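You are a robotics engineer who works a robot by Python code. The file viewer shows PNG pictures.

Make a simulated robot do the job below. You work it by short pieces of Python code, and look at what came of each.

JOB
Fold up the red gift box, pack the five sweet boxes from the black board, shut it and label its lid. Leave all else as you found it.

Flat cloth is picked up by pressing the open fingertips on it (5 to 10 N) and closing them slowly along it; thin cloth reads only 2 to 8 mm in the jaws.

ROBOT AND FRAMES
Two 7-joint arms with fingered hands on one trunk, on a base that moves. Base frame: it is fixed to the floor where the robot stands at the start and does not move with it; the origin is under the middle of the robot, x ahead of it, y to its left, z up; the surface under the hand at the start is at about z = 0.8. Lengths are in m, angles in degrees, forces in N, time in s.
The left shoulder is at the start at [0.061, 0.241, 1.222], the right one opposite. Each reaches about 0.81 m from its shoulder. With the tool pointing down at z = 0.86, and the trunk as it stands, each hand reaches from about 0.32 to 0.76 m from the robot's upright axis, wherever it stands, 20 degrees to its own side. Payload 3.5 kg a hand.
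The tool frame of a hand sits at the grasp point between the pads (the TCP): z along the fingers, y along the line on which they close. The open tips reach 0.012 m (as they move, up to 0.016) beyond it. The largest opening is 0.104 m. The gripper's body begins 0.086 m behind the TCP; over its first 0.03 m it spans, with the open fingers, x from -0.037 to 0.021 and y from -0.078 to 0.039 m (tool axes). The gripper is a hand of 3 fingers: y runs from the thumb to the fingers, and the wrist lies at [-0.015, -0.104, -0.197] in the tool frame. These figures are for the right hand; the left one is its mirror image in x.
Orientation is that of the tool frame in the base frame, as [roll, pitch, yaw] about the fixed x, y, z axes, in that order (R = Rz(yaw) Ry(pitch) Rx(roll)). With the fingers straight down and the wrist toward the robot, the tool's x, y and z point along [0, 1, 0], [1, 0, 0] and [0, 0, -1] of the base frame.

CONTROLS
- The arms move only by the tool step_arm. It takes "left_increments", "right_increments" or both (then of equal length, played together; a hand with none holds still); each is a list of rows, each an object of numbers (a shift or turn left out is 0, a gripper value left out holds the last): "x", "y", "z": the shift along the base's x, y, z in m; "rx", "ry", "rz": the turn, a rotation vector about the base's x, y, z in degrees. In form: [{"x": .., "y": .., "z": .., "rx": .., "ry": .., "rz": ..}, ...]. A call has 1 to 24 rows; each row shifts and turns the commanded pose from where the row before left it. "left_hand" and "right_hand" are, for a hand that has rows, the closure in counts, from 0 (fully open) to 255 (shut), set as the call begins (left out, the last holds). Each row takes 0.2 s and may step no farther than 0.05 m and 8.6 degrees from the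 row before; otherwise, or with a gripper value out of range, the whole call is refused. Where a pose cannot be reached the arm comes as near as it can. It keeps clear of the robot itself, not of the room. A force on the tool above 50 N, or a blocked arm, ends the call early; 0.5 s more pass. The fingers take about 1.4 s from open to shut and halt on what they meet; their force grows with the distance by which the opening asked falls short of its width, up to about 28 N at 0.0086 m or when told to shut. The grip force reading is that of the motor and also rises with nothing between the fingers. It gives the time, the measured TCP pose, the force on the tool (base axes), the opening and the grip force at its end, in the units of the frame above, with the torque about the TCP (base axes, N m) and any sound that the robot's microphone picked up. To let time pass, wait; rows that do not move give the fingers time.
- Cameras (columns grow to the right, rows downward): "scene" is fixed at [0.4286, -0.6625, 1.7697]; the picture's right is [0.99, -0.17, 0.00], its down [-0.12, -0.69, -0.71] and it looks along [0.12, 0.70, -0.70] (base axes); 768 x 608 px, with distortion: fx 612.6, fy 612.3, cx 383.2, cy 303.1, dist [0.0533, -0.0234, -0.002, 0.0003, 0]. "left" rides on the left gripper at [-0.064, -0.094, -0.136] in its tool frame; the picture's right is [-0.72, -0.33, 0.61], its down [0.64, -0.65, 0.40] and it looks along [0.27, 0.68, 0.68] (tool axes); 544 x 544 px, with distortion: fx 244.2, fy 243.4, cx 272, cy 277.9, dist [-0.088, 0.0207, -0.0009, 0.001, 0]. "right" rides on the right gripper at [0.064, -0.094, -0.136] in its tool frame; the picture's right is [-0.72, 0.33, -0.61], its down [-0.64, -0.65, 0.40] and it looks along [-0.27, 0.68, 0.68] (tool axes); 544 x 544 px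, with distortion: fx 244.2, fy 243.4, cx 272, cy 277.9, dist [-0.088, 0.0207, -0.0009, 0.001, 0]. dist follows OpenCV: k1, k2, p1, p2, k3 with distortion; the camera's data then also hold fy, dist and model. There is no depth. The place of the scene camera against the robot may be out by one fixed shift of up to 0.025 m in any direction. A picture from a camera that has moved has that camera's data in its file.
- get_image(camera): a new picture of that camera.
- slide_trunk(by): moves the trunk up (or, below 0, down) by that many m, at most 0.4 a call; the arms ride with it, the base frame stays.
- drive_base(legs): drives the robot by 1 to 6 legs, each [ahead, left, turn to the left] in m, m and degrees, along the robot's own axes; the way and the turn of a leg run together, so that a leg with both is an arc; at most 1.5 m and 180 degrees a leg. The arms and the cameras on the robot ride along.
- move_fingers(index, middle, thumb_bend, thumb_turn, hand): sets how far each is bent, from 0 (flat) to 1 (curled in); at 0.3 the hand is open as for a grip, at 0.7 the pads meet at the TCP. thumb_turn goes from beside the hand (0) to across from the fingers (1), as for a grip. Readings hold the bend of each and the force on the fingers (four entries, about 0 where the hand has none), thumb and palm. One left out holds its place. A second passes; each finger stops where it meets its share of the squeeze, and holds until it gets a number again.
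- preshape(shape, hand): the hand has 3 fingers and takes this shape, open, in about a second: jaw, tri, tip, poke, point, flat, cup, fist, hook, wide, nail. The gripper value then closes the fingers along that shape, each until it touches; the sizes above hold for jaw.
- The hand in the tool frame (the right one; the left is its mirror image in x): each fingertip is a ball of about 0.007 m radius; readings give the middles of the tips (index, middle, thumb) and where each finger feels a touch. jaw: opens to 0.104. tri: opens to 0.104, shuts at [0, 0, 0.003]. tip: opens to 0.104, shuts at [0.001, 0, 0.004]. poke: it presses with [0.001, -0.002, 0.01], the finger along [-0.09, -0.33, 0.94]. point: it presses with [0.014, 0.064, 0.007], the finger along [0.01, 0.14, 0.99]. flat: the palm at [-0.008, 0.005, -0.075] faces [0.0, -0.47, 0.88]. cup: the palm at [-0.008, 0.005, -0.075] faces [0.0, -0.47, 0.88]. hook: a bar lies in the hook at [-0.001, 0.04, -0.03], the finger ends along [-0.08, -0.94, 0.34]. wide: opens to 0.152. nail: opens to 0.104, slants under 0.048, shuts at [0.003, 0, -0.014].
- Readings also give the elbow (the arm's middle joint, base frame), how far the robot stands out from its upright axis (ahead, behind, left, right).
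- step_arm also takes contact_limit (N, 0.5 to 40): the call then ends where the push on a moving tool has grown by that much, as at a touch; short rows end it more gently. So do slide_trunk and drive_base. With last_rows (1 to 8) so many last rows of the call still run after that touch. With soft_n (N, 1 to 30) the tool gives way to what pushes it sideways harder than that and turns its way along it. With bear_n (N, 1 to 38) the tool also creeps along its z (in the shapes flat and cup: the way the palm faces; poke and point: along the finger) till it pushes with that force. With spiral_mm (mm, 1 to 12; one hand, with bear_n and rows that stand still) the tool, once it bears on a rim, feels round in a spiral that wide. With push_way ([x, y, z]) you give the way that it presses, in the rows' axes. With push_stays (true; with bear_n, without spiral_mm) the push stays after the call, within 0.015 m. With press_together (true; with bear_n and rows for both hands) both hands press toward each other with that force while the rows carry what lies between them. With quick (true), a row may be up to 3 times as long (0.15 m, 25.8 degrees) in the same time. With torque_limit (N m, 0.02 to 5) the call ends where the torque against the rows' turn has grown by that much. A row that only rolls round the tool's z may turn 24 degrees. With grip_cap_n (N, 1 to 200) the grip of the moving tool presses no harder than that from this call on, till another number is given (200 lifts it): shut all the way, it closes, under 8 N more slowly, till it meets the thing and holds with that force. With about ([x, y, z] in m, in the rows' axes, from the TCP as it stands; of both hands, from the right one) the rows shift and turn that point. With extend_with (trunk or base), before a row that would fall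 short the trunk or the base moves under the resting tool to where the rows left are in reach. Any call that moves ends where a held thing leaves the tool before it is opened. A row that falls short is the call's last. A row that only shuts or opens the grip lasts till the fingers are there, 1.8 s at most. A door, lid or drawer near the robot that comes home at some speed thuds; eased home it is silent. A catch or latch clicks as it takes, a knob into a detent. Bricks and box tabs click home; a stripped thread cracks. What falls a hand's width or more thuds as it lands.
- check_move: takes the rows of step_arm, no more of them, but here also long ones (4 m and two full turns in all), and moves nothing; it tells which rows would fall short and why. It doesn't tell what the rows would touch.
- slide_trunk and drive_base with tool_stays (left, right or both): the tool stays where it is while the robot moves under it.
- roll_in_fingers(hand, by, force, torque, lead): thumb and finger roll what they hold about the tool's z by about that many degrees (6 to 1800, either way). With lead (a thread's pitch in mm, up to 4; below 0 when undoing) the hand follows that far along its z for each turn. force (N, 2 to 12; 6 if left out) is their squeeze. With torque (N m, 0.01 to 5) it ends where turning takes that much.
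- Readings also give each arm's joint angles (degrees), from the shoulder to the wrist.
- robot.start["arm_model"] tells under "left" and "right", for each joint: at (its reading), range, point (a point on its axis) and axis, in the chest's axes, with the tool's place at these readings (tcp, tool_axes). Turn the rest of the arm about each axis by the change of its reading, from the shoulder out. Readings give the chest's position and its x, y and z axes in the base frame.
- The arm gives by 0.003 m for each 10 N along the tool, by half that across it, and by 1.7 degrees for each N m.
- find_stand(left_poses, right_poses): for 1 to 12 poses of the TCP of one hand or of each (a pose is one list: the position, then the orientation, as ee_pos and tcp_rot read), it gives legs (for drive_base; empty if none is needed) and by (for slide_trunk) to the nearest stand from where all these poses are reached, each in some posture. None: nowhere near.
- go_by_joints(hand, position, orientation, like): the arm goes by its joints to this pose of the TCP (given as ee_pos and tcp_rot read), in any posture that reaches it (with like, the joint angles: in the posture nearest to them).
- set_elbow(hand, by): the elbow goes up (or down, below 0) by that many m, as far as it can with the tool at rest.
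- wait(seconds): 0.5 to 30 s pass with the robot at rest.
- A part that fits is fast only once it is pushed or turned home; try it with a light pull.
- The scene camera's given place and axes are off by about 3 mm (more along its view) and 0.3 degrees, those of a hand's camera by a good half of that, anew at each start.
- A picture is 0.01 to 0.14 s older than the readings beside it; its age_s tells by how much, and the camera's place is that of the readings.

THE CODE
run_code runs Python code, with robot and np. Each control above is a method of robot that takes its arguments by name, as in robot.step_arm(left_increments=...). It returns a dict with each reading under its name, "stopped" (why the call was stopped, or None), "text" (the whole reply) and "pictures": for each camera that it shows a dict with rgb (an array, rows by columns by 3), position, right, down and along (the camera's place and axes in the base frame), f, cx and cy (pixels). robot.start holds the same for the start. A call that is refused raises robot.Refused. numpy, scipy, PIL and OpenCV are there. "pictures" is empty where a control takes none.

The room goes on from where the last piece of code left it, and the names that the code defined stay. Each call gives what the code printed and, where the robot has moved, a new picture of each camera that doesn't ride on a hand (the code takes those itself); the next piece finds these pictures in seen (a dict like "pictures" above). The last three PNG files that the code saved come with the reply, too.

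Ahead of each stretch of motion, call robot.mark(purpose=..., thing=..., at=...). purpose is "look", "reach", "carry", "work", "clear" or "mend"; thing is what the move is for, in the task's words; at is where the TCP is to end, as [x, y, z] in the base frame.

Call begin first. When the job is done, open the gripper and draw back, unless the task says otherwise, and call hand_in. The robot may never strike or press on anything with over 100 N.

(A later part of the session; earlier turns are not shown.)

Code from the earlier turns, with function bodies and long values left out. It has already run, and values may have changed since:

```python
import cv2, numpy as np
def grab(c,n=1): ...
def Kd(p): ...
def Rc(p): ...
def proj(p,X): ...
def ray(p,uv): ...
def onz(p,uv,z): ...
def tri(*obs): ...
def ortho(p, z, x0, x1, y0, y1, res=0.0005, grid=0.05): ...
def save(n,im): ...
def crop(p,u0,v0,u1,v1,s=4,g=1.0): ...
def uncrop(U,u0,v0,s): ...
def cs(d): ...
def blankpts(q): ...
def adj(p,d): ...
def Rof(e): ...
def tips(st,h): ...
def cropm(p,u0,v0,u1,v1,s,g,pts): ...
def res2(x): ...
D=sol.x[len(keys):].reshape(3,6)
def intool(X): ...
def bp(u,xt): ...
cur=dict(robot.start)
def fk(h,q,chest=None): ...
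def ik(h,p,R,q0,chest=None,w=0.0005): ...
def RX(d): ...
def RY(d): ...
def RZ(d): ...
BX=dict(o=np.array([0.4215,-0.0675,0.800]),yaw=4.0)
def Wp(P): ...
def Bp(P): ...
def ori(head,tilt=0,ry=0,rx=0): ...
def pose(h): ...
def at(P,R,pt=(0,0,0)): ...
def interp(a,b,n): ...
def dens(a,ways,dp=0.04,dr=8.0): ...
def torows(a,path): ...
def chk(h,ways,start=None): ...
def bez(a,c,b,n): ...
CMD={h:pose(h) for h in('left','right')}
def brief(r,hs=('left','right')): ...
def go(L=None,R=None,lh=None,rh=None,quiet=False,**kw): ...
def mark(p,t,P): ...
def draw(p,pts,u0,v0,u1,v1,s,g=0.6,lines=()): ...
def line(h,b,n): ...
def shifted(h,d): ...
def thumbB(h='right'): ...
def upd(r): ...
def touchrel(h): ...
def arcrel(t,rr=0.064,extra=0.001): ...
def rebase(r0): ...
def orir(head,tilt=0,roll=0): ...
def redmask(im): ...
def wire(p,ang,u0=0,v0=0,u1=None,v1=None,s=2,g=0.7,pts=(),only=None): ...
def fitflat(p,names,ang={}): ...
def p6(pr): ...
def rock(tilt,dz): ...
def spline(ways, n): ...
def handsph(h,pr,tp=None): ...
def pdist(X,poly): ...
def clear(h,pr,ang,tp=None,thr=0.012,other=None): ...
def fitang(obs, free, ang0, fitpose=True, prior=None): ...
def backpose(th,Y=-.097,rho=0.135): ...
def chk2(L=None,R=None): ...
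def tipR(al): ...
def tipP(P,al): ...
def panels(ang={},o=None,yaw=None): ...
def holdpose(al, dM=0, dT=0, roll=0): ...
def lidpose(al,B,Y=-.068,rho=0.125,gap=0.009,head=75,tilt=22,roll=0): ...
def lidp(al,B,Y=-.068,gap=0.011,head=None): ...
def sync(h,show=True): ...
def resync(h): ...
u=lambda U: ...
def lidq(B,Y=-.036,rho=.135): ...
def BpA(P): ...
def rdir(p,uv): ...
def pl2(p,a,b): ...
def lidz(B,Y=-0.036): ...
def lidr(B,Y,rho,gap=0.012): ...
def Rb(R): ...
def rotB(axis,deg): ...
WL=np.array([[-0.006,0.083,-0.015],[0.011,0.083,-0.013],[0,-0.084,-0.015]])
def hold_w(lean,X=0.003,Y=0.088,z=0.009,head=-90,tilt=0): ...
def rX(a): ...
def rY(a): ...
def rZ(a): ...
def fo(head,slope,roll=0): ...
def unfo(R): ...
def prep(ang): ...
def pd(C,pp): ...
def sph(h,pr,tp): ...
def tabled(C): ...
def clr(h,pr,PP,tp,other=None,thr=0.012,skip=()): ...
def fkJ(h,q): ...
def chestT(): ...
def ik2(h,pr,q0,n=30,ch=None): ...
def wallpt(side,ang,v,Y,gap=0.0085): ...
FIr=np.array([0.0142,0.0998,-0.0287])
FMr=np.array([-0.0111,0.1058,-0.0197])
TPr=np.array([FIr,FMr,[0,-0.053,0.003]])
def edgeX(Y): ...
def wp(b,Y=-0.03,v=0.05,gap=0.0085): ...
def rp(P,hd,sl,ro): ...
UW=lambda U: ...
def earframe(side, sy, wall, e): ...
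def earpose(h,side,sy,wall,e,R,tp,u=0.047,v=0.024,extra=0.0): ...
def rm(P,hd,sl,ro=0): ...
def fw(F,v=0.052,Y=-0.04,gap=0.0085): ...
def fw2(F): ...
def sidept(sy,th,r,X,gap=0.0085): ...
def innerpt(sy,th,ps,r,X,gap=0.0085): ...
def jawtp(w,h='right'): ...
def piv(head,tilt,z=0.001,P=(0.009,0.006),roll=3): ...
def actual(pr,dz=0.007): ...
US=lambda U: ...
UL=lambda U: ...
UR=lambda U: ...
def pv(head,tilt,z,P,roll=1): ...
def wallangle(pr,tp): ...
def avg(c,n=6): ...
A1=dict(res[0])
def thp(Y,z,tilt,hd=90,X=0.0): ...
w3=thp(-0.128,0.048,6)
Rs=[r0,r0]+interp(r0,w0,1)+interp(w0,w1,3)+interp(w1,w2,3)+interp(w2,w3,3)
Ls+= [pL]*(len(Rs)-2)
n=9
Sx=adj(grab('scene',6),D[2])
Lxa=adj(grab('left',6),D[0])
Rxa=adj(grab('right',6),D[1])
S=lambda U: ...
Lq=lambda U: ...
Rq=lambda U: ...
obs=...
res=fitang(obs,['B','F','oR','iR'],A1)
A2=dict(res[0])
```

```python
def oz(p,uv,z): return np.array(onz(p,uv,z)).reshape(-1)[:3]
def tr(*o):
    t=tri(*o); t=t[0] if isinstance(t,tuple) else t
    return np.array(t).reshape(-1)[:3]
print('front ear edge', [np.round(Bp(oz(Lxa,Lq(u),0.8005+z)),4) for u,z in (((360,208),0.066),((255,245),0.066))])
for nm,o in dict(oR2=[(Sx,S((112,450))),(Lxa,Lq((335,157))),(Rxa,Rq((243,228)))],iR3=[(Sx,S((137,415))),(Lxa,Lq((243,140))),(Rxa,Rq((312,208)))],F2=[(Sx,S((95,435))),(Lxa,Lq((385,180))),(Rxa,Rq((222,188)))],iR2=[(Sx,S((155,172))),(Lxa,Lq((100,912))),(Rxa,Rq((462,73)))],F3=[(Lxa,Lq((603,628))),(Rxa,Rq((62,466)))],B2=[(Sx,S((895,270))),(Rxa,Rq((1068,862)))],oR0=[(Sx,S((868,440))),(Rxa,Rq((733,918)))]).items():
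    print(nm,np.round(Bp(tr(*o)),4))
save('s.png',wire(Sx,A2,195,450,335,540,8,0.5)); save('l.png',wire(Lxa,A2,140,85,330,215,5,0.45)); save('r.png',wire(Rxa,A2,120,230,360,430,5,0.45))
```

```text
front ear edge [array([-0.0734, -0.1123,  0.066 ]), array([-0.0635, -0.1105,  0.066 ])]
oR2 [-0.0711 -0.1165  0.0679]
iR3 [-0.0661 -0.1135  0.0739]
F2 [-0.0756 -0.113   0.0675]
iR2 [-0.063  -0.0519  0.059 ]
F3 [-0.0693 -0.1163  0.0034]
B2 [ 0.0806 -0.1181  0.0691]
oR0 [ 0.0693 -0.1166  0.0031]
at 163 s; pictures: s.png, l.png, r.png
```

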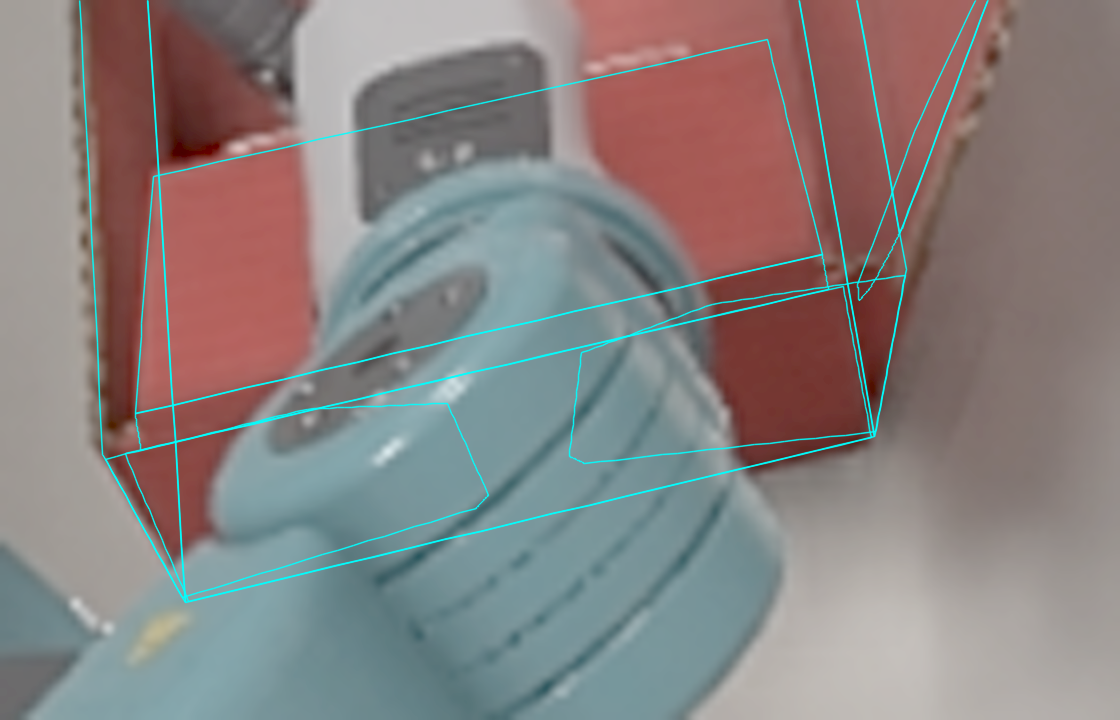

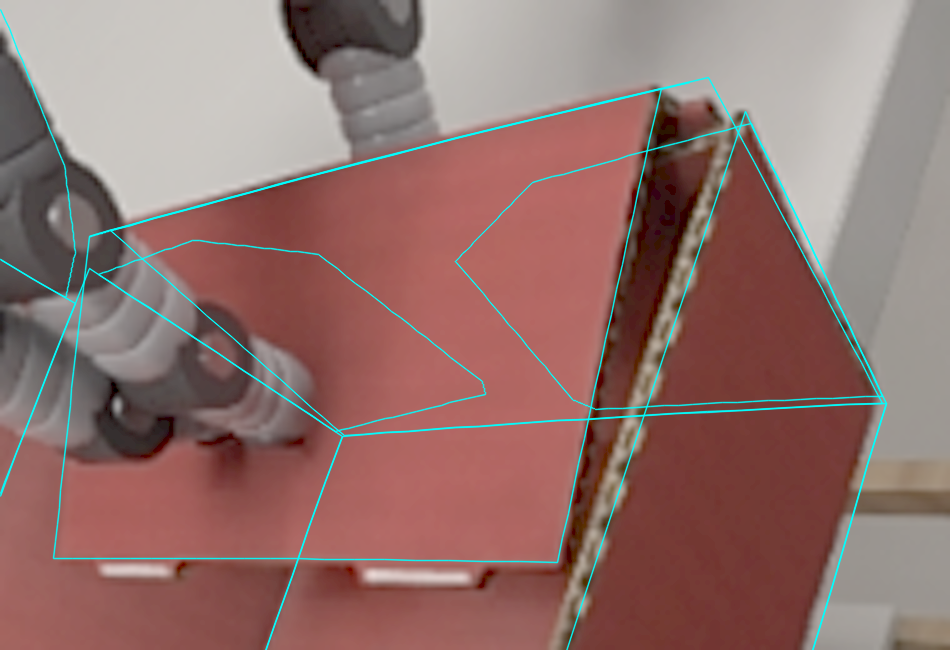

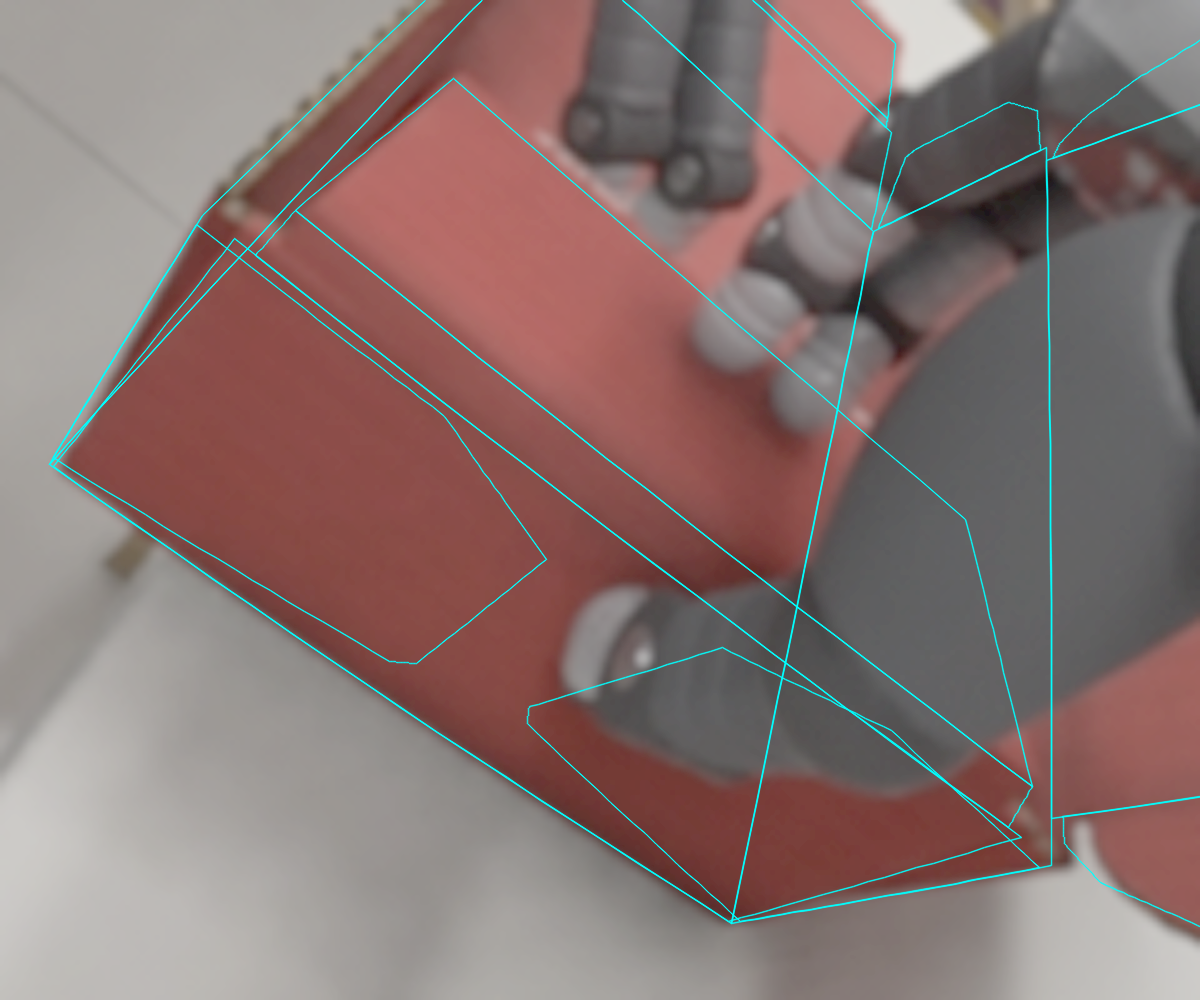

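```python
A1=dict(res[0]); BX['o']=res[1]; BX['yaw']=float(res[2])
def sori(phi,s,sy=1):
    # hand from the side sy, fingers pointing to -sy*Y, thumb to the front; phi turns the finger side outward
    c,sn=np.cos(np.radians(s)),np.sin(np.radians(s))
    z=np.array([0,-sy*c,-sn]); y=np.array([1.,0,0]); x=np.cross(y,z)
    return RZ(BX['yaw'])@RZ(sy*phi)@np.column_stack([x,y,z])
FL=(WL[0]+WL[1])/2; TL_=WL[2]
def thL(X,Y,phi,s=30,z=0.036): return at(np.array([X,Y,z]),sori(phi,s),TL_)
def fiL(X,Y,phi,s=30,z=0.035): return at(np.array([X,Y,z]),sori(phi,s),FL)
def arcT(e,phi): return thL(-0.080+0.046*np.sin(np.radians(e)),0.113+0.046*np.cos(np.radians(e)),phi)
def arcF(e,phi): return fiL(0.078-0.046*np.sin(np.radians(e)),0.113+0.046*np.cos(np.radians(e)),phi)
l0=CMD['left']
up1=(l0[0]+np.array([0,0,0.035]),l0[1])
up2=(l0[0]+np.array([0,0.012,0.085]),l0[1])
m1=thL(-0.135,0.165,42,62,0.115)
m2=thL(-0.125,0.170,38,38,0.062)
T0=thL(-0.112,0.152,35)
W1=[up2,m1,m2,T0]
Lsa=interp(l0,up1,2)
Lsb=dens(up1,W1,0.035,8.0)
TA=[arcT(e,p) for e,p in ((-15,35),(5,35),(25,35),(45,35),(65,35),(85,35))]
TB=[arcT(e,p) for e,p in ((102,33),(118,29),(134,24))]
FA=[fiL(0.106,0.150,18),fiL(0.105,0.150,12),fiL(0.103,0.151,6)]+[arcF(e,p) for e,p in ((-12,3),(10,0),(32,-4),(54,-8),(76,-12),(96,-15),(116,-16),(134,-16))]
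C0=fiL(0.050,0.112,-3,26); C1=thL(-0.106,0.103,11,22,0.037); C2=thL(-0.080,0.100,12,20,0.035); C3=thL(-0.0785,0.100,0,20,0.035)
print(len(Lsb))
print(chk2(L=Lsa+Lsb))
def show(h,p,tp): return [np.round(Bp(p[0]+p[1]@t),3).tolist() for t in tp]
Aq=dict(A1); Aq.update(F=70,BeR=100,FeR=95)
PP=prep(Aq)
othR=sph('right',CMD['right'],np.array(cur['right_fingertips']))
q=np.array(cur['left_joint angles'])
for nm,p in [('up1',up1),('up2',up2),('m1',m1),('m2',m2),('T0',T0)]+[('TA',p) for p in TA[1::2]]+[('TB',p) for p in TB]+[('FA',p) for p in FA[::2]]+[('C0',C0),('C1',C1),('C2',C2),('C3',C3)]:
    o=ik2('left',p,q); 
    q=o[0] if isinstance(o,tuple) else o
    print(nm,show('left',p,WL),np.round(q),o[1:] if isinstance(o,tuple) else '',clr('left',p,PP,WL,other=othR,thr=0.008))
```

```text
20
left hand would fall short: row 4, 5, 6, 7, 8, 9, 10, 11, 12, 13, 14, 15, 16, 17, 18, 19, 20 (row 4: the arm would meet the robot's body; short by 0.01 m and 0.0 degrees; another posture of the arm reaches the last pose; with extend_with the robot looks for a place from which the rows are in reach)
left fingertips at the last pose, as now bent (base frame): [[0.316, 0.211, 0.842], [0.312, 0.217, 0.826], [0.221, 0.167, 0.817]]
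up1 [[-0.029, -0.031, 0.039], [-0.019, -0.017, 0.037], [-0.152, 0.07, 0.088]] [ 54.   5. -86. 111.  34. -91.  52.] (np.float64(6.553907412163523e-06), array([0.15478958, 0.29337704, 1.01952239]), array([0.19024114, 0.02006898, 1.06869516])) {}
up2 [[-0.028, -0.019, 0.089], [-0.018, -0.005, 0.087], [-0.151, 0.082, 0.138]] [ 58.   6. -81. 118.  40. -98.  54.] (np.float64(4.5603840798727066e-05), array([0.16800105, 0.2986787 , 1.03622034]), array([0.19023514, 0.03208308, 1.1187131 ])) {}
m1 [[-0.007, 0.273, 0.118], [-0.017, 0.283, 0.108], [-0.135, 0.165, 0.115]] [  32.   36.  -78.  142.  -13. -105.  120.] (np.float64(0.02184607196180107), array([0.01784765, 0.4245699 , 0.99114628]), array([0.08997223, 0.16173307, 1.05506926])) {}
m2 [[0.009, 0.27, 0.067], [0.003, 0.277, 0.052], [-0.125, 0.17, 0.062]] [ 21.  52. -80. 133. -38. -64. 148.] (np.float64(4.330875756174031e-06), array([-0.05595255,  0.47557869,  1.0232114 ]), array([0.0537969 , 0.22521081, 0.96288491])) {}
T0 [[0.027, 0.245, 0.041], [0.023, 0.251, 0.025], [-0.112, 0.152, 0.036]] [ 19.  48. -80. 121. -49. -53. 161.] (np.float64(0.00018466010096674195), array([-0.05448162,  0.4596863 ,  1.0064576 ]), array([0.06544929, 0.22395257, 0.91473103])) {}
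TA [[0.063, 0.252, 0.041], [0.059, 0.258, 0.025], [-0.076, 0.159, 0.036]] [ 24.  47. -78. 118. -44. -50. 160.] (np.float64(1.4219186844891183e-05), array([-0.03538981,  0.45921479,  1.00780336]), array([0.10099116, 0.23319007, 0.91463372])) {'thbP-FeL': 3, 'thb-FeL': -3}
TA [[0.091, 0.239, 0.041], [0.087, 0.244, 0.025], [-0.047, 0.146, 0.036]] [ 27.  43. -78. 114. -40. -49. 157.] (np.float64(1.2089043054764066e-05), array([-0.01385997,  0.44626468,  0.99967576]), array([0.13037148, 0.22191356, 0.9146371 ])) {}
TA [[0.104, 0.21, 0.041], [0.1, 0.216, 0.025], [-0.034, 0.117, 0.036]] [ 29.  37. -78. 111. -38. -51. 154.] (np.float64(1.433485469767425e-05), array([0.00383422, 0.42475814, 0.98671943]), array([0.14562842, 0.1943953 , 0.91464012])) {}
TB [[0.107, 0.192, 0.041], [0.103, 0.198, 0.025], [-0.035, 0.103, 0.036]] [ 30.  35. -79. 110. -37. -50. 153.] (np.float64(7.727171275944258e-07), array([0.01088762, 0.41786294, 0.98383548]), array([0.14986003, 0.18491364, 0.91462967])) {}
TB [[0.108, 0.17, 0.041], [0.105, 0.176, 0.025], [-0.039, 0.091, 0.036]] [ 32.  34. -80. 109. -36. -47. 151.] (np.float64(2.3140439163141635e-06), array([0.01887766, 0.4148724 , 0.98440823]), array([0.15496877, 0.18039794, 0.91462923])) {'idx-BeL': -1, 'mid-BeL': 6}
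TB [[0.107, 0.146, 0.041], [0.104, 0.152, 0.025], [-0.047, 0.081, 0.036]] [ 33.  34. -82. 108. -34. -43. 150.] (np.float64(3.5657720765104222e-06), array([0.02698215, 0.41405911, 0.98685516]), array([0.15971114, 0.17840129, 0.91462942])) {'idxP-BeL': 5, 'idx-BeL': -5, 'midP-BeL': 2, 'mid-BeL': -8}
FA [[0.107, 0.147, 0.043], [0.105, 0.153, 0.027], [-0.053, 0.098, 0.038]] [ 36.  37. -83. 108. -32. -35. 150.] (np.float64(1.18289532462514e-05), array([0.0292227 , 0.43212978, 1.00165519]), array([0.16752642, 0.20419208, 0.91630666])) {'idxP-BeL': 6, 'idx-BeL': -3, 'midP-BeL': 3, 'mid-BeL': -6}
FA [[0.103, 0.148, 0.043], [0.103, 0.154, 0.027], [-0.063, 0.133, 0.038]] [ 41.  43. -85. 106. -31. -18. 149.] (np.float64(0.00011300107573445134), array([0.03264514, 0.45769515, 1.0274786 ]), array([0.18676924, 0.25210025, 0.91637635])) {'idxP-BeL': 8, 'idx-BeL': -4, 'midP-BeL': 8, 'mid-BeL': -1}
FA [[0.07, 0.155, 0.043], [0.07, 0.162, 0.027], [-0.097, 0.158, 0.038]] [ 39.  49. -84. 108. -34. -10. 150.] (np.float64(6.562405782530012e-05), array([0.01023874, 0.47544839, 1.03769627]), array([0.16815218, 0.27872512, 0.91632843])) {'idx-BeL': 6, 'mid-BeL': 3, 'thbP-FeL': 4, 'thb-FeL': -7}
FA [[0.04, 0.137, 0.043], [0.041, 0.143, 0.027], [-0.125, 0.163, 0.038]] [ 40.  50. -86. 109. -36.  -3. 148.] (np.float64(1.582050457578996e-05), array([0.00997916, 0.48075523, 1.04432259]), array([0.16329549, 0.28462562, 0.91628332])) {}
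FA [[0.031, 0.105, 0.043], [0.033, 0.111, 0.027], [-0.129, 0.151, 0.038]] [ 47.  47. -92. 107. -35.   1. 148.] (np.float64(2.0095674770523416e-05), array([0.03595208, 0.47328057, 1.04760352]), array([0.17997175, 0.27231357, 0.91631193])) {}
FA [[0.044, 0.078, 0.043], [0.046, 0.084, 0.027], [-0.116, 0.127, 0.038]] [ 51.  41. -96. 104. -33.  -1. 150.] (np.float64(2.4859886201468705e-05), array([0.06299779, 0.45726021, 1.04544206]), array([0.19796817, 0.24875143, 0.91631361])) {'thbP-FeL': -4, 'thb-FeL': -3}
C0 [[0.05, 0.109, 0.043], [0.05, 0.115, 0.027], [-0.117, 0.121, 0.038]] [ 34.  44. -81. 108. -37.  -8. 149.] (np.float64(4.119203150339281e-06), array([0.00702994, 0.45454238, 1.01343261]), array([0.15954281, 0.24655225, 0.90458828])) {'thbP-FeL': -7, 'thb-FeL': 4}
C1 [[0.058, 0.133, 0.043], [0.057, 0.137, 0.026], [-0.106, 0.103, 0.037]] [ 17.  39. -66. 109. -45. -16. 150.] (np.float64(5.174337436221467e-06), array([-0.04557421,  0.42391212,  0.97696833]), array([0.12998379, 0.22315899, 0.89185139])) {'thb-F': 7, 'thbP-FeL': -11, 'thb-FeL': 2}
C2 [[0.084, 0.133, 0.041], [0.083, 0.137, 0.024], [-0.08, 0.1, 0.035]] [ 17.  35. -62. 104. -46. -12. 152.] (np.float64(2.5120863286477718e-05), array([-0.0373081 ,  0.40985821,  0.96824566]), array([0.15279148, 0.22254086, 0.88373857])) {'idx-BeL': -5, 'mid-BeL': -7, 'thbP-F': 7, 'thb-F': -6, 'thbP-FeL': -3, 'thb-FeL': -5}
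C3 [[0.089, 0.098, 0.041], [0.089, 0.102, 0.024], [-0.078, 0.1, 0.035]] [ 27.  35. -69.  98. -41.  -1. 152.] (np.float64(0.0001169400150951852), array([0.00378228, 0.41804277, 0.98180857]), array([0.18981643, 0.23322582, 0.88382483])) {'idx-B': -8, 'mid-B': 2, 'idxP-BeL': 4, 'idx-BeL': -8, 'midP-BeL': -8, 'mid-BeL': -8, 'thb-F': -5, 'thbP-FeL': 5, 'thb-FeL': 0}
at 163 s; pictures: scene
```

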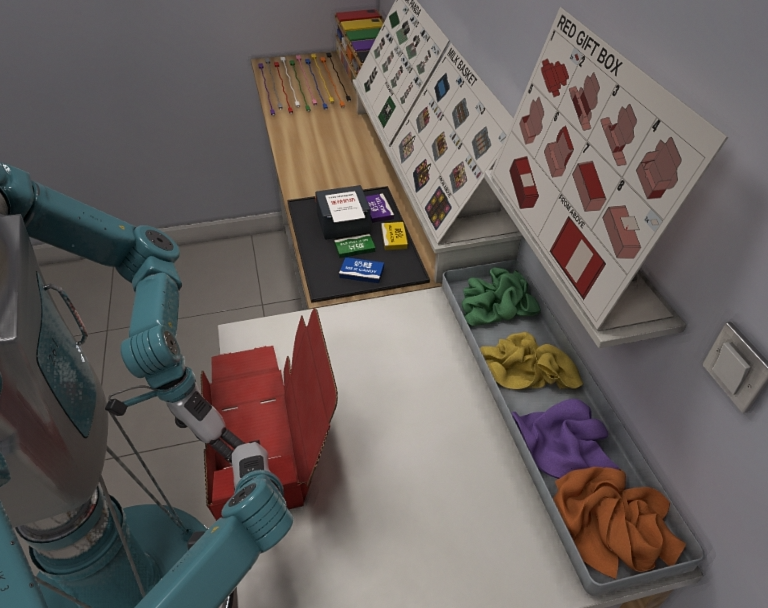

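```python
up1=(l0[0]+np.array([0,0.004,0.025]),l0[1])
wa=thL(-0.135,0.13,-27,72,0.072); wb=thL(-0.127,0.155,-7,50,0.052); wc=thL(-0.119,0.155,12,36,0.041); T0=thL(-0.112,0.152,24)
TA=[arcT(e,p) for e,p in ((-15,27),(5,29),(25,31),(45,33),(65,34),(85,35))]
Lsa=interp(l0,up1,2)
Lsb=dens(up1,[wa,wb,wc,T0],0.035,8.0)
print(len(Lsb)); print(chk2(L=Lsa+Lsb))
for i,p in enumerate(Lsb): print(i,show('left',p,WL),clr('left',p,PP,WL,other=othR,thr=0.015))
print(chk2(L=[up1,wa,wb,wc,T0]+TA[1::2]+TB+FA[::2]+[C0,C1,C2,C3]))
```

```text
13
every row is in reach
left fingertips at the last pose, as now bent (base frame): [[0.333, 0.184, 0.842], [0.331, 0.19, 0.826], [0.232, 0.159, 0.817]]
0 [[-0.018, -0.009, 0.041], [-0.009, 0.005, 0.037], [-0.148, 0.089, 0.077]] {}
1 [[-0.008, 0.009, 0.052], [0.001, 0.024, 0.047], [-0.144, 0.104, 0.075]] {}
2 [[0.002, 0.029, 0.063], [0.01, 0.043, 0.057], [-0.14, 0.117, 0.074]] {}
3 [[0.011, 0.049, 0.074], [0.018, 0.063, 0.067], [-0.135, 0.13, 0.072]] {}
4 [[0.019, 0.069, 0.071], [0.025, 0.083, 0.062], [-0.134, 0.137, 0.066]] {}
5 [[0.026, 0.089, 0.067], [0.03, 0.102, 0.057], [-0.132, 0.143, 0.061]] {}
6 [[0.033, 0.11, 0.062], [0.035, 0.122, 0.05], [-0.13, 0.149, 0.056]] {}
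7 [[0.038, 0.13, 0.056], [0.04, 0.142, 0.043], [-0.127, 0.155, 0.052]] {}
8 [[0.042, 0.149, 0.053], [0.042, 0.16, 0.04], [-0.125, 0.155, 0.048]] {}
9 [[0.044, 0.168, 0.05], [0.043, 0.177, 0.036], [-0.123, 0.155, 0.044]] {}
10 [[0.045, 0.186, 0.046], [0.043, 0.194, 0.031], [-0.119, 0.155, 0.041]] {}
11 [[0.044, 0.202, 0.044], [0.042, 0.209, 0.028], [-0.116, 0.153, 0.038]] {}
12 [[0.042, 0.217, 0.041], [0.039, 0.223, 0.025], [-0.112, 0.152, 0.036]] {'thb-FeL': 14}
every row is in reach
left fingertips at the last pose, as now bent (base frame): [[0.388, 0.069, 0.841], [0.388, 0.073, 0.825], [0.285, 0.083, 0.813]]
at 163 s; pictures: scene
```

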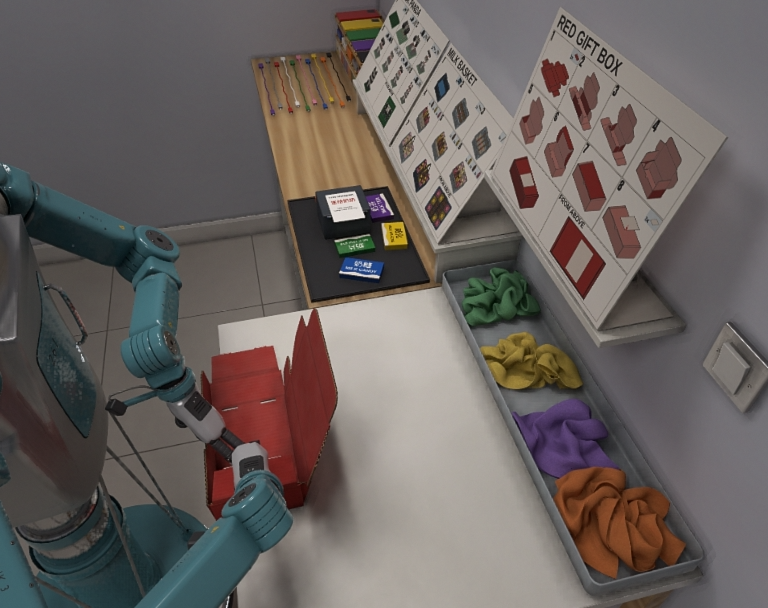

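```python
mark('reach','red gift box: front left ear',Bp(T0[0]))
r=robot.preshape(shape='wide',hand='left'); upd(r); brief(cur); print(r['left_fingertips'])
if not r.get('stopped'):
    r=go(L=Lsa+Lsb)
    Sx=adj(grab('scene',2),D[2]); Lxa=adj(grab('left',2),D[0])
    save('s.png',wire(Sx,Aq,140,290,360,540,4,0.7))
    save('l.png',wire(Lxa,Aq,0,0,544,544,2,0.6))
```

```text
L B [-0.0911  0.0217  0.0201] rot [-164.3, 0.8, 57.1] F [-2.0, 1.3, 9.6] w 0.1512 gf 0.1 ff [0.0, 10.1, 0.1, 0.0, 0.0, 0.0] q [ 52   6 -88 109  30 -86  52]
   tipsB [[-0.0275, -0.0339, 0.0126], [-0.0177, -0.0199, 0.0113], [-0.1507, 0.0678, 0.056]] bend [0.14, 0.16, 0.0, 1.0] cmd-meas [-0.0008  0.0025 -0.0061]
R B [-1.000e-04 -1.035e-01  6.970e-02] rot [167.2, 0.5, -175.5] F [-1.1, -2.0, 12.5] w 0.0395 gf 0.0 ff [0.1, 11.5, 0.0, 0.0, 0.0, 0.1] q [ 26  69 -45 115 -73  47 114]
   tipsB [[-0.0057, -0.0764, 0.0722], [0.0107, -0.0748, 0.0726], [0.0004, -0.1298, 0.0604]] bend [0.54, 0.54, 0.54, 1.0] cmd-meas [ 0.0001 -0.0009 -0.007 ]
[[-0.0062, 0.0832, -0.0155], [0.0109, 0.0829, -0.0143], [0.0006, -0.0822, -0.0142]]
left joints allow a turn about the tool's z of: [300.0, -140.0]
L B [-0.0303  0.1745  0.0286] rot [-179.4, 59.9, 118.4] F [-0.6, 0.0, 0.6] w 0.1518 gf 0.0 ff [0.0, 0.0, 0.1, 0.0, 0.0, 0.0] q [-11  32 -34 119  -9 -22  96]
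   tipsB [[0.0417, 0.2177, 0.0413], [0.0391, 0.2235, 0.0249], [-0.1134, 0.1526, 0.0364]] bend [0.14, 0.16, 0.0, 1.0] cmd-meas [ 0.0004 -0.0002 -0.0001]
at 168 s; pictures: scene, s.png, l.png
```

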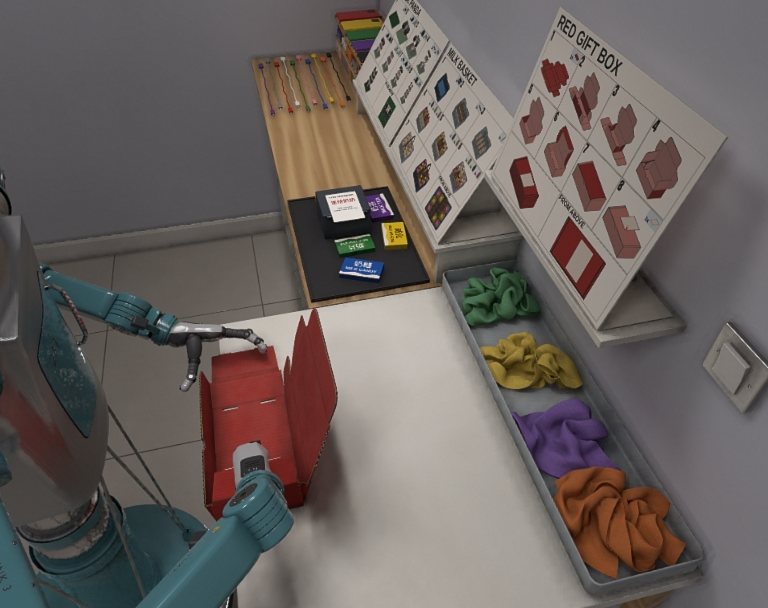

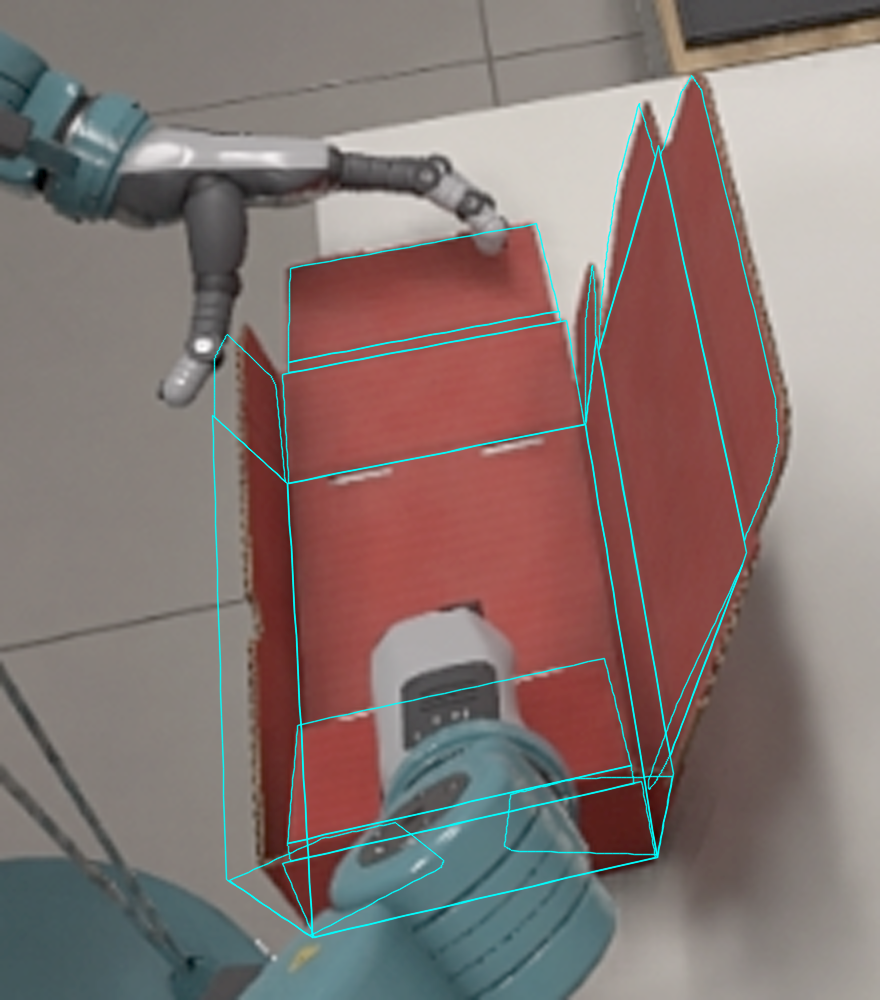

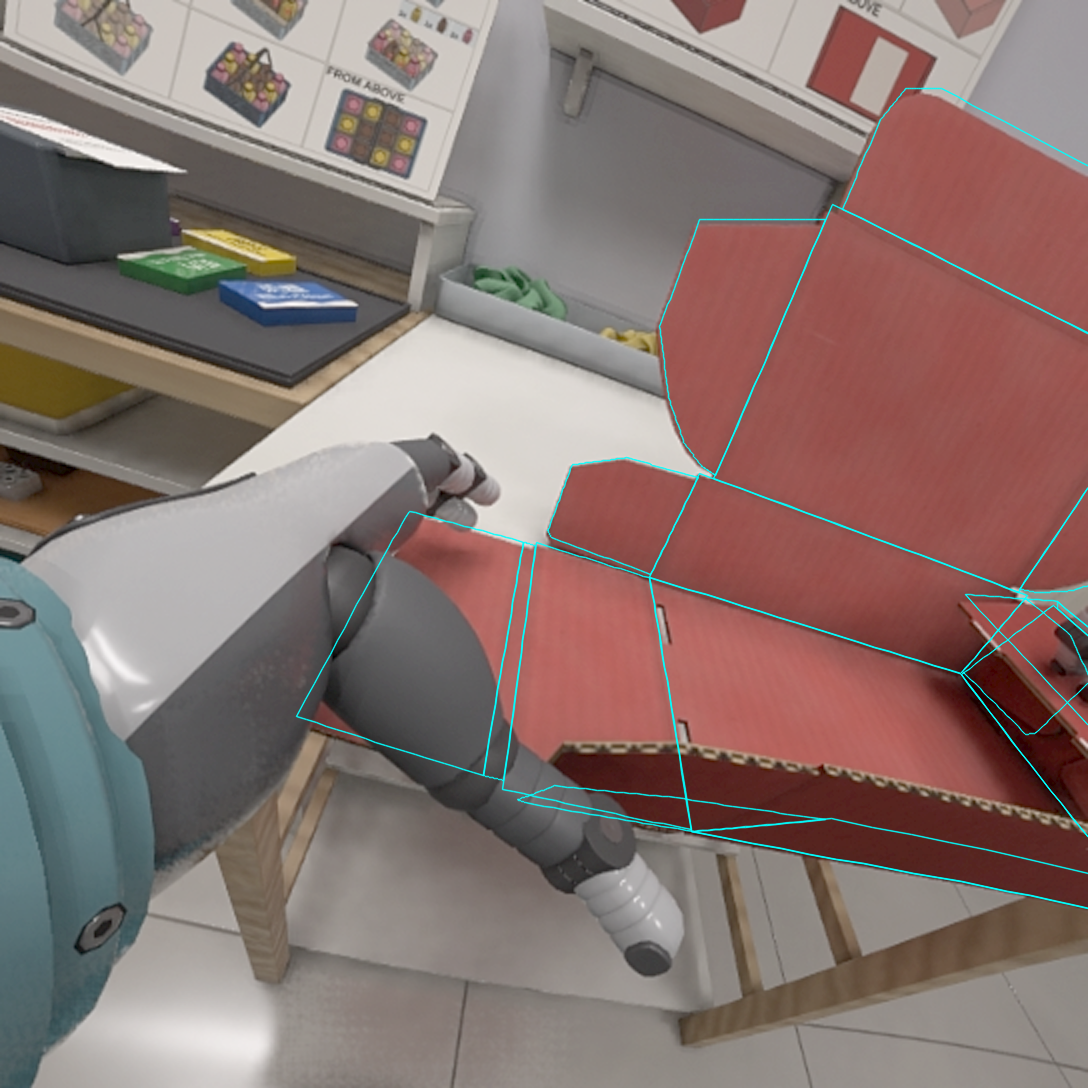

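```python
Sx=adj(grab('scene',6),D[2]); Lxa=adj(grab('left',8),D[0]); Lboard=Lxa; Sboard=Sx
Aq.update(F=80,BeR=92,FeR=92)
save('l.png',crop(Lxa,460,280,544,440,7,0.4))
save('l2.png',wire(Lxa,Aq,460,280,544,440,7,0.4))
save('s.png',crop(Sx,150,310,290,400,8,0.7))
```

```text
at 168 s; pictures: l.png, l2.png, s.png
```

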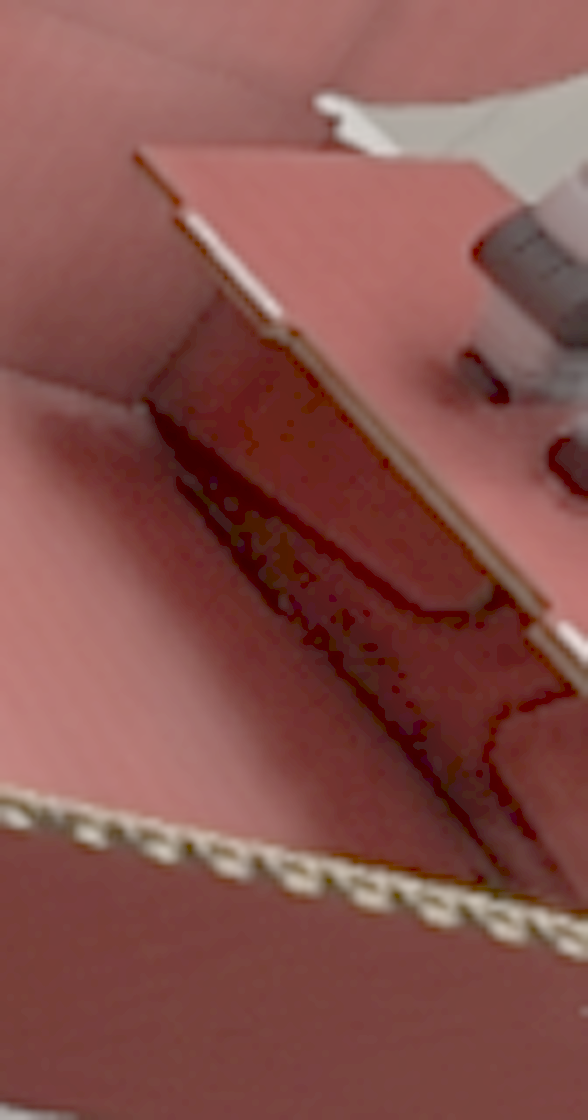

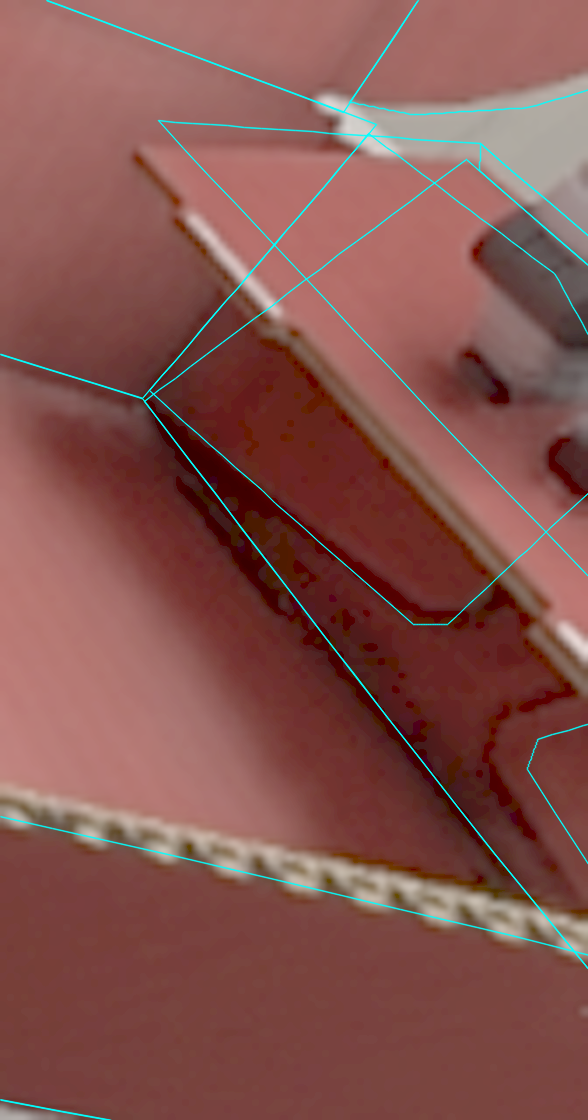

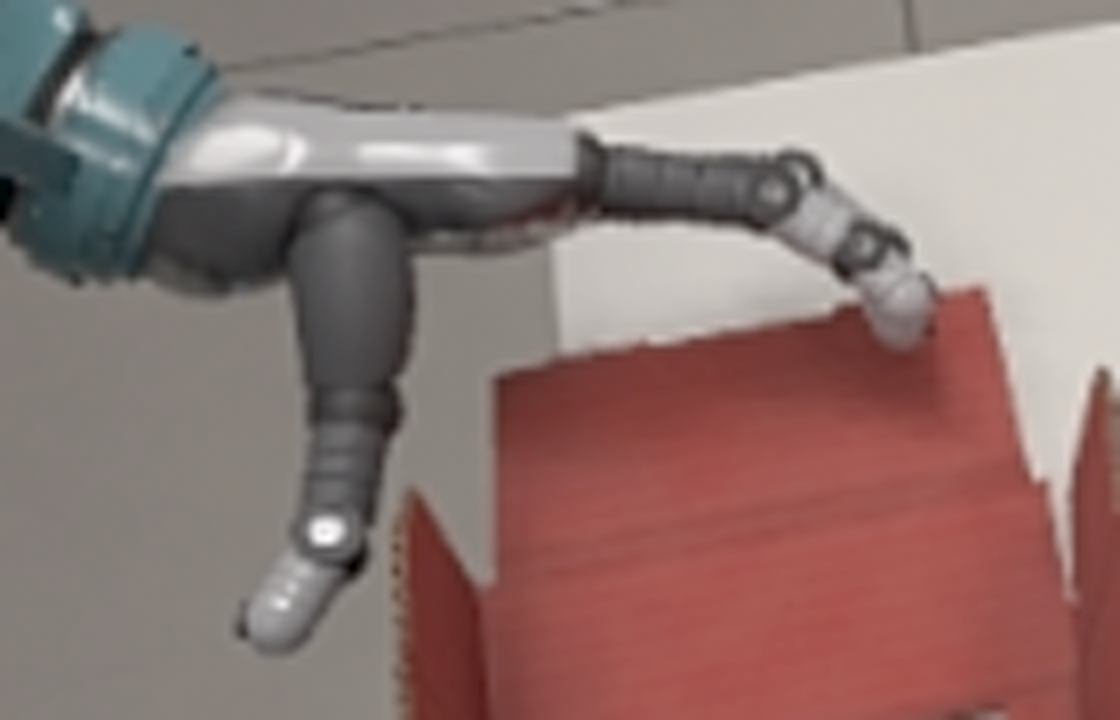

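```python
pl,Rl=pose('left')
def onplane(p,uv,x0):
    o=np.array(p['position']); d=np.array(rdir(p,uv)).reshape(-1)[:3]
    n=Rl[:,0]; t=((pl+n*x0-o)@n)/(d@n); return Rl.T@(o+t*d-pl)
S=lambda U: uncrop(U,150,310,8)
for nm,U,x0 in [('tbase',(350,215),-0.01),('tMCP',(350,410),0),('tIP',(325,530),-0.006),('ttip',(278,615),0),('iMCP',(590,170),-0.014),('iPIP',(775,190),-0.018),('iDIP',(862,250),-0.015),('itip',(897,315),-0.006)]:
    print(nm,np.round(onplane(Sx,S(U),x0),4))
print(FIr,FMr,TPr)
Lq=lambda U: np.array(U)/2
r3=fitang([(Sx,'F',1,uncrop((245,398),140,290,4)),(Sx,'F',2,uncrop((262,860),140,290,4)),(Lxa,'F',1,Lq((822,768)))],['F'],Aq,fitpose=False)
```

```text
tbase [-0.01   -0.0239 -0.0953]
tMCP [ 0.     -0.0449 -0.0544]
tIP [-0.006  -0.0644 -0.0298]
ttip [-0.     -0.0822 -0.0179]
iMCP [-0.014   0.0303 -0.0782]
iPIP [-0.018  0.066 -0.052]
iDIP [-0.015   0.0778 -0.0291]
itip [-0.006   0.0794 -0.012 ]
[ 0.0142  0.0998 -0.0287] [-0.0111  0.1058 -0.0197] [[ 0.0142  0.0998 -0.0287]
 [-0.0111  0.1058 -0.0197]
 [ 0.     -0.053   0.003 ]]
{'B': 79.1, 'lid': -6.3, 'BeL': -7.2, 'BeR': 92.0, 'dR': 31.6, 'dL': -5.1, 'tuck': -1.6, 'F': 80.9, 'FeR': 92.0, 'FeL': -2.0, 'oR': 87.4, 'iR': 105.7} [ 0.3079 -0.0356  0.8005] 4.0 res [2.  1.9 0.8]
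at 168 s; pictures: none, as the robot has not moved
```

```python
def arcT(e,phi): return thL(-0.077+0.046*np.sin(np.radians(e)),0.113+0.046*np.cos(np.radians(e)),phi)
TA=[arcT(e,p) for e,p in ((-28,26),(-10,28),(8,30),(26,33),(44,36),(62,39),(80,41),(98,43),(116,45),(134,46),(135,46))]
TB=[thL(-0.047,0.102,39),thL(-0.049,0.118,32),thL(-0.050,0.131,24),thL(-0.052,0.142,16)]
print(chk2(L=TA+TB))
mark('work','red gift box: front left ear',Bp(TA[-1][0]))
r=go(L=TA+TB)
Sx=adj(grab('scene',2),D[2]); Lxa=adj(grab('left',2),D[0])
Aq.update(FeL=78,F=81)
save('s.png',wire(Sx,Aq,140,290,360,540,4,0.7))
save('l.png',wire(Lxa,Aq,0,0,544,544,2,0.6))
brief(cur)
```

```text
every row is in reach
left fingertips at the last pose, as now bent (base frame): [[0.403, 0.157, 0.842], [0.401, 0.163, 0.826], [0.245, 0.103, 0.837]]
left joints allow a turn about the tool's z of: [320.0, -150.0]
L B [0.0306 0.1535 0.0282] rot [179.5, 60.2, 109.7] F [0.0, 0.1, -0.6] w 0.1518 gf 0.0 ff [0.0, 0.0, 0.0, 0.1, 0.0, 0.1] q [ 11  35 -48 109   2 -20  98]
   tipsB [[0.1076, 0.1866, 0.0416], [0.106, 0.1927, 0.0252], [-0.0548, 0.143, 0.0351]] bend [0.14, 0.16, 0.0, 1.0] cmd-meas [ 0.0018 -0.0008  0.0003]
left joints allow a turn about the tool's z of: [320.0, -150.0]
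L B [0.0306 0.1535 0.0282] rot [179.5, 60.2, 109.7] F [0.0, 0.1, -0.6] w 0.1518 gf 0.0 ff [0.0, 0.0, 0.0, 0.1, 0.0, 0.1] q [ 11  35 -48 109   2 -20  98]
   tipsB [[0.1076, 0.1866, 0.0416], [0.106, 0.1927, 0.0252], [-0.0548, 0.143, 0.0351]] bend [0.14, 0.16, 0.0, 1.0] cmd-meas [ 0.0018 -0.0008  0.0003]
R B [ 0.0005 -0.1034  0.0669] rot [167.5, 0.4, -175.5] F [-0.3, 0.0, 7.3] w 0.0401 gf 0.0 ff [0.1, 6.6, 0.0, 0.1, 0.0, 0.0] q [ 26  69 -45 114 -74  47 114]
   tipsB [[-0.0051, -0.0762, 0.0693], [0.0108, -0.0761, 0.0689], [0.001, -0.1297, 0.0578]] bend [0.54, 0.55, 0.54, 1.0] cmd-meas [-0.0005 -0.0011 -0.0042]
at 171 s; pictures: scene, s.png, l.png
```

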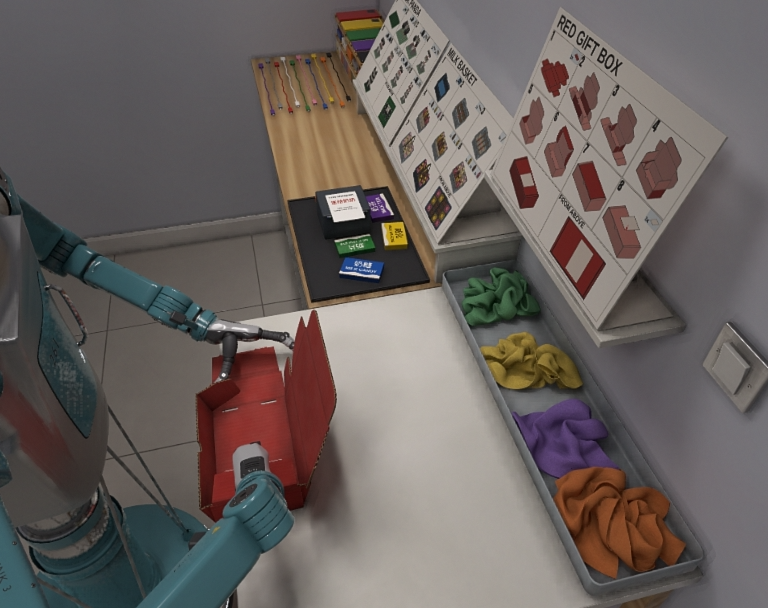

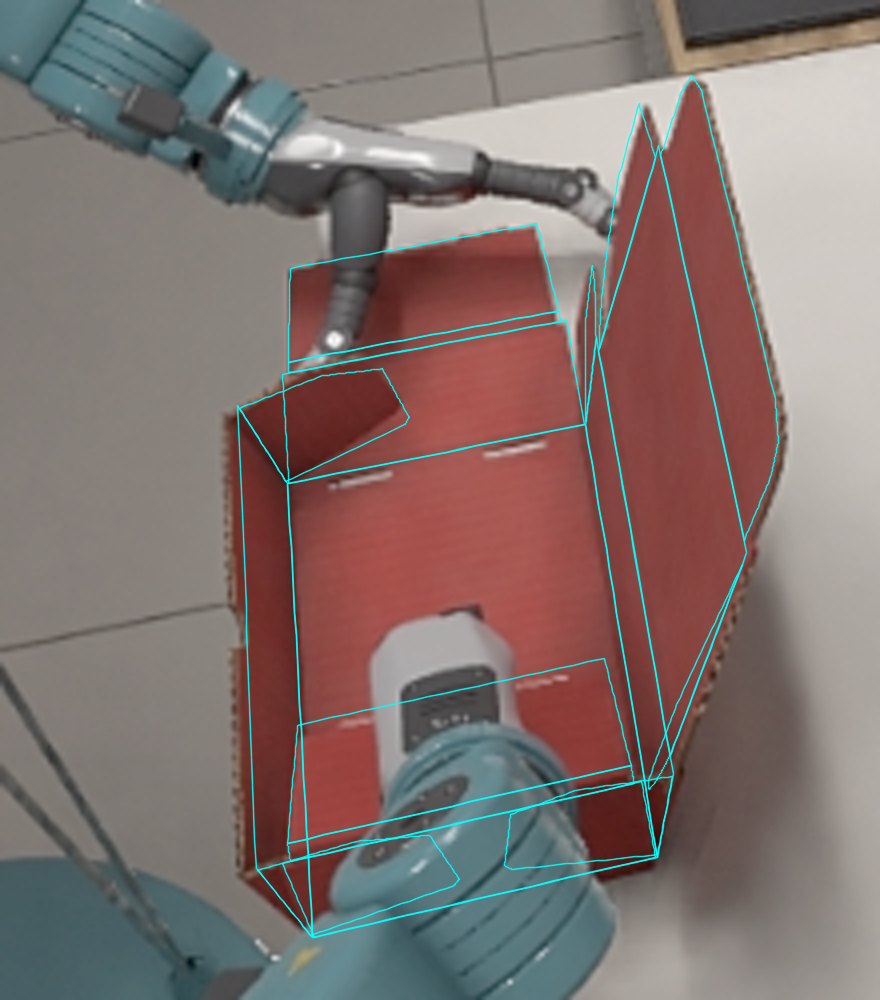

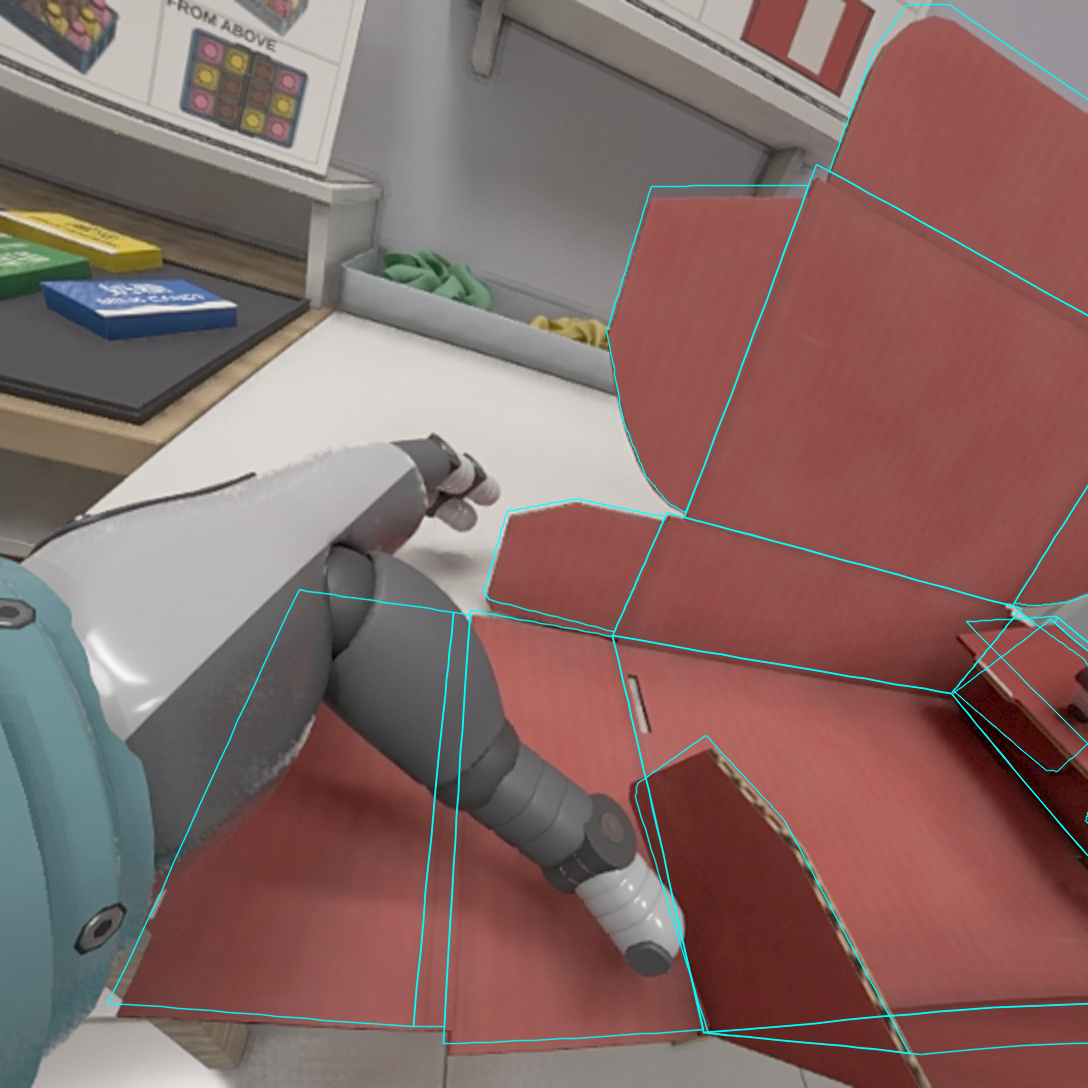

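```python
Sx=adj(grab('scene',6),D[2]); Lxa=adj(grab('left',8),D[0]); Rxa=adj(grab('right',8),D[1])
save('s.png',crop(Sx,190,450,330,540,8,0.5))
save('l.png',crop(Lxa,460,280,544,440,7,0.4))
save('r.png',crop(Rxa,110,220,360,430,5,0.45))
```

```text
at 171 s; pictures: s.png, l.png, r.png
```

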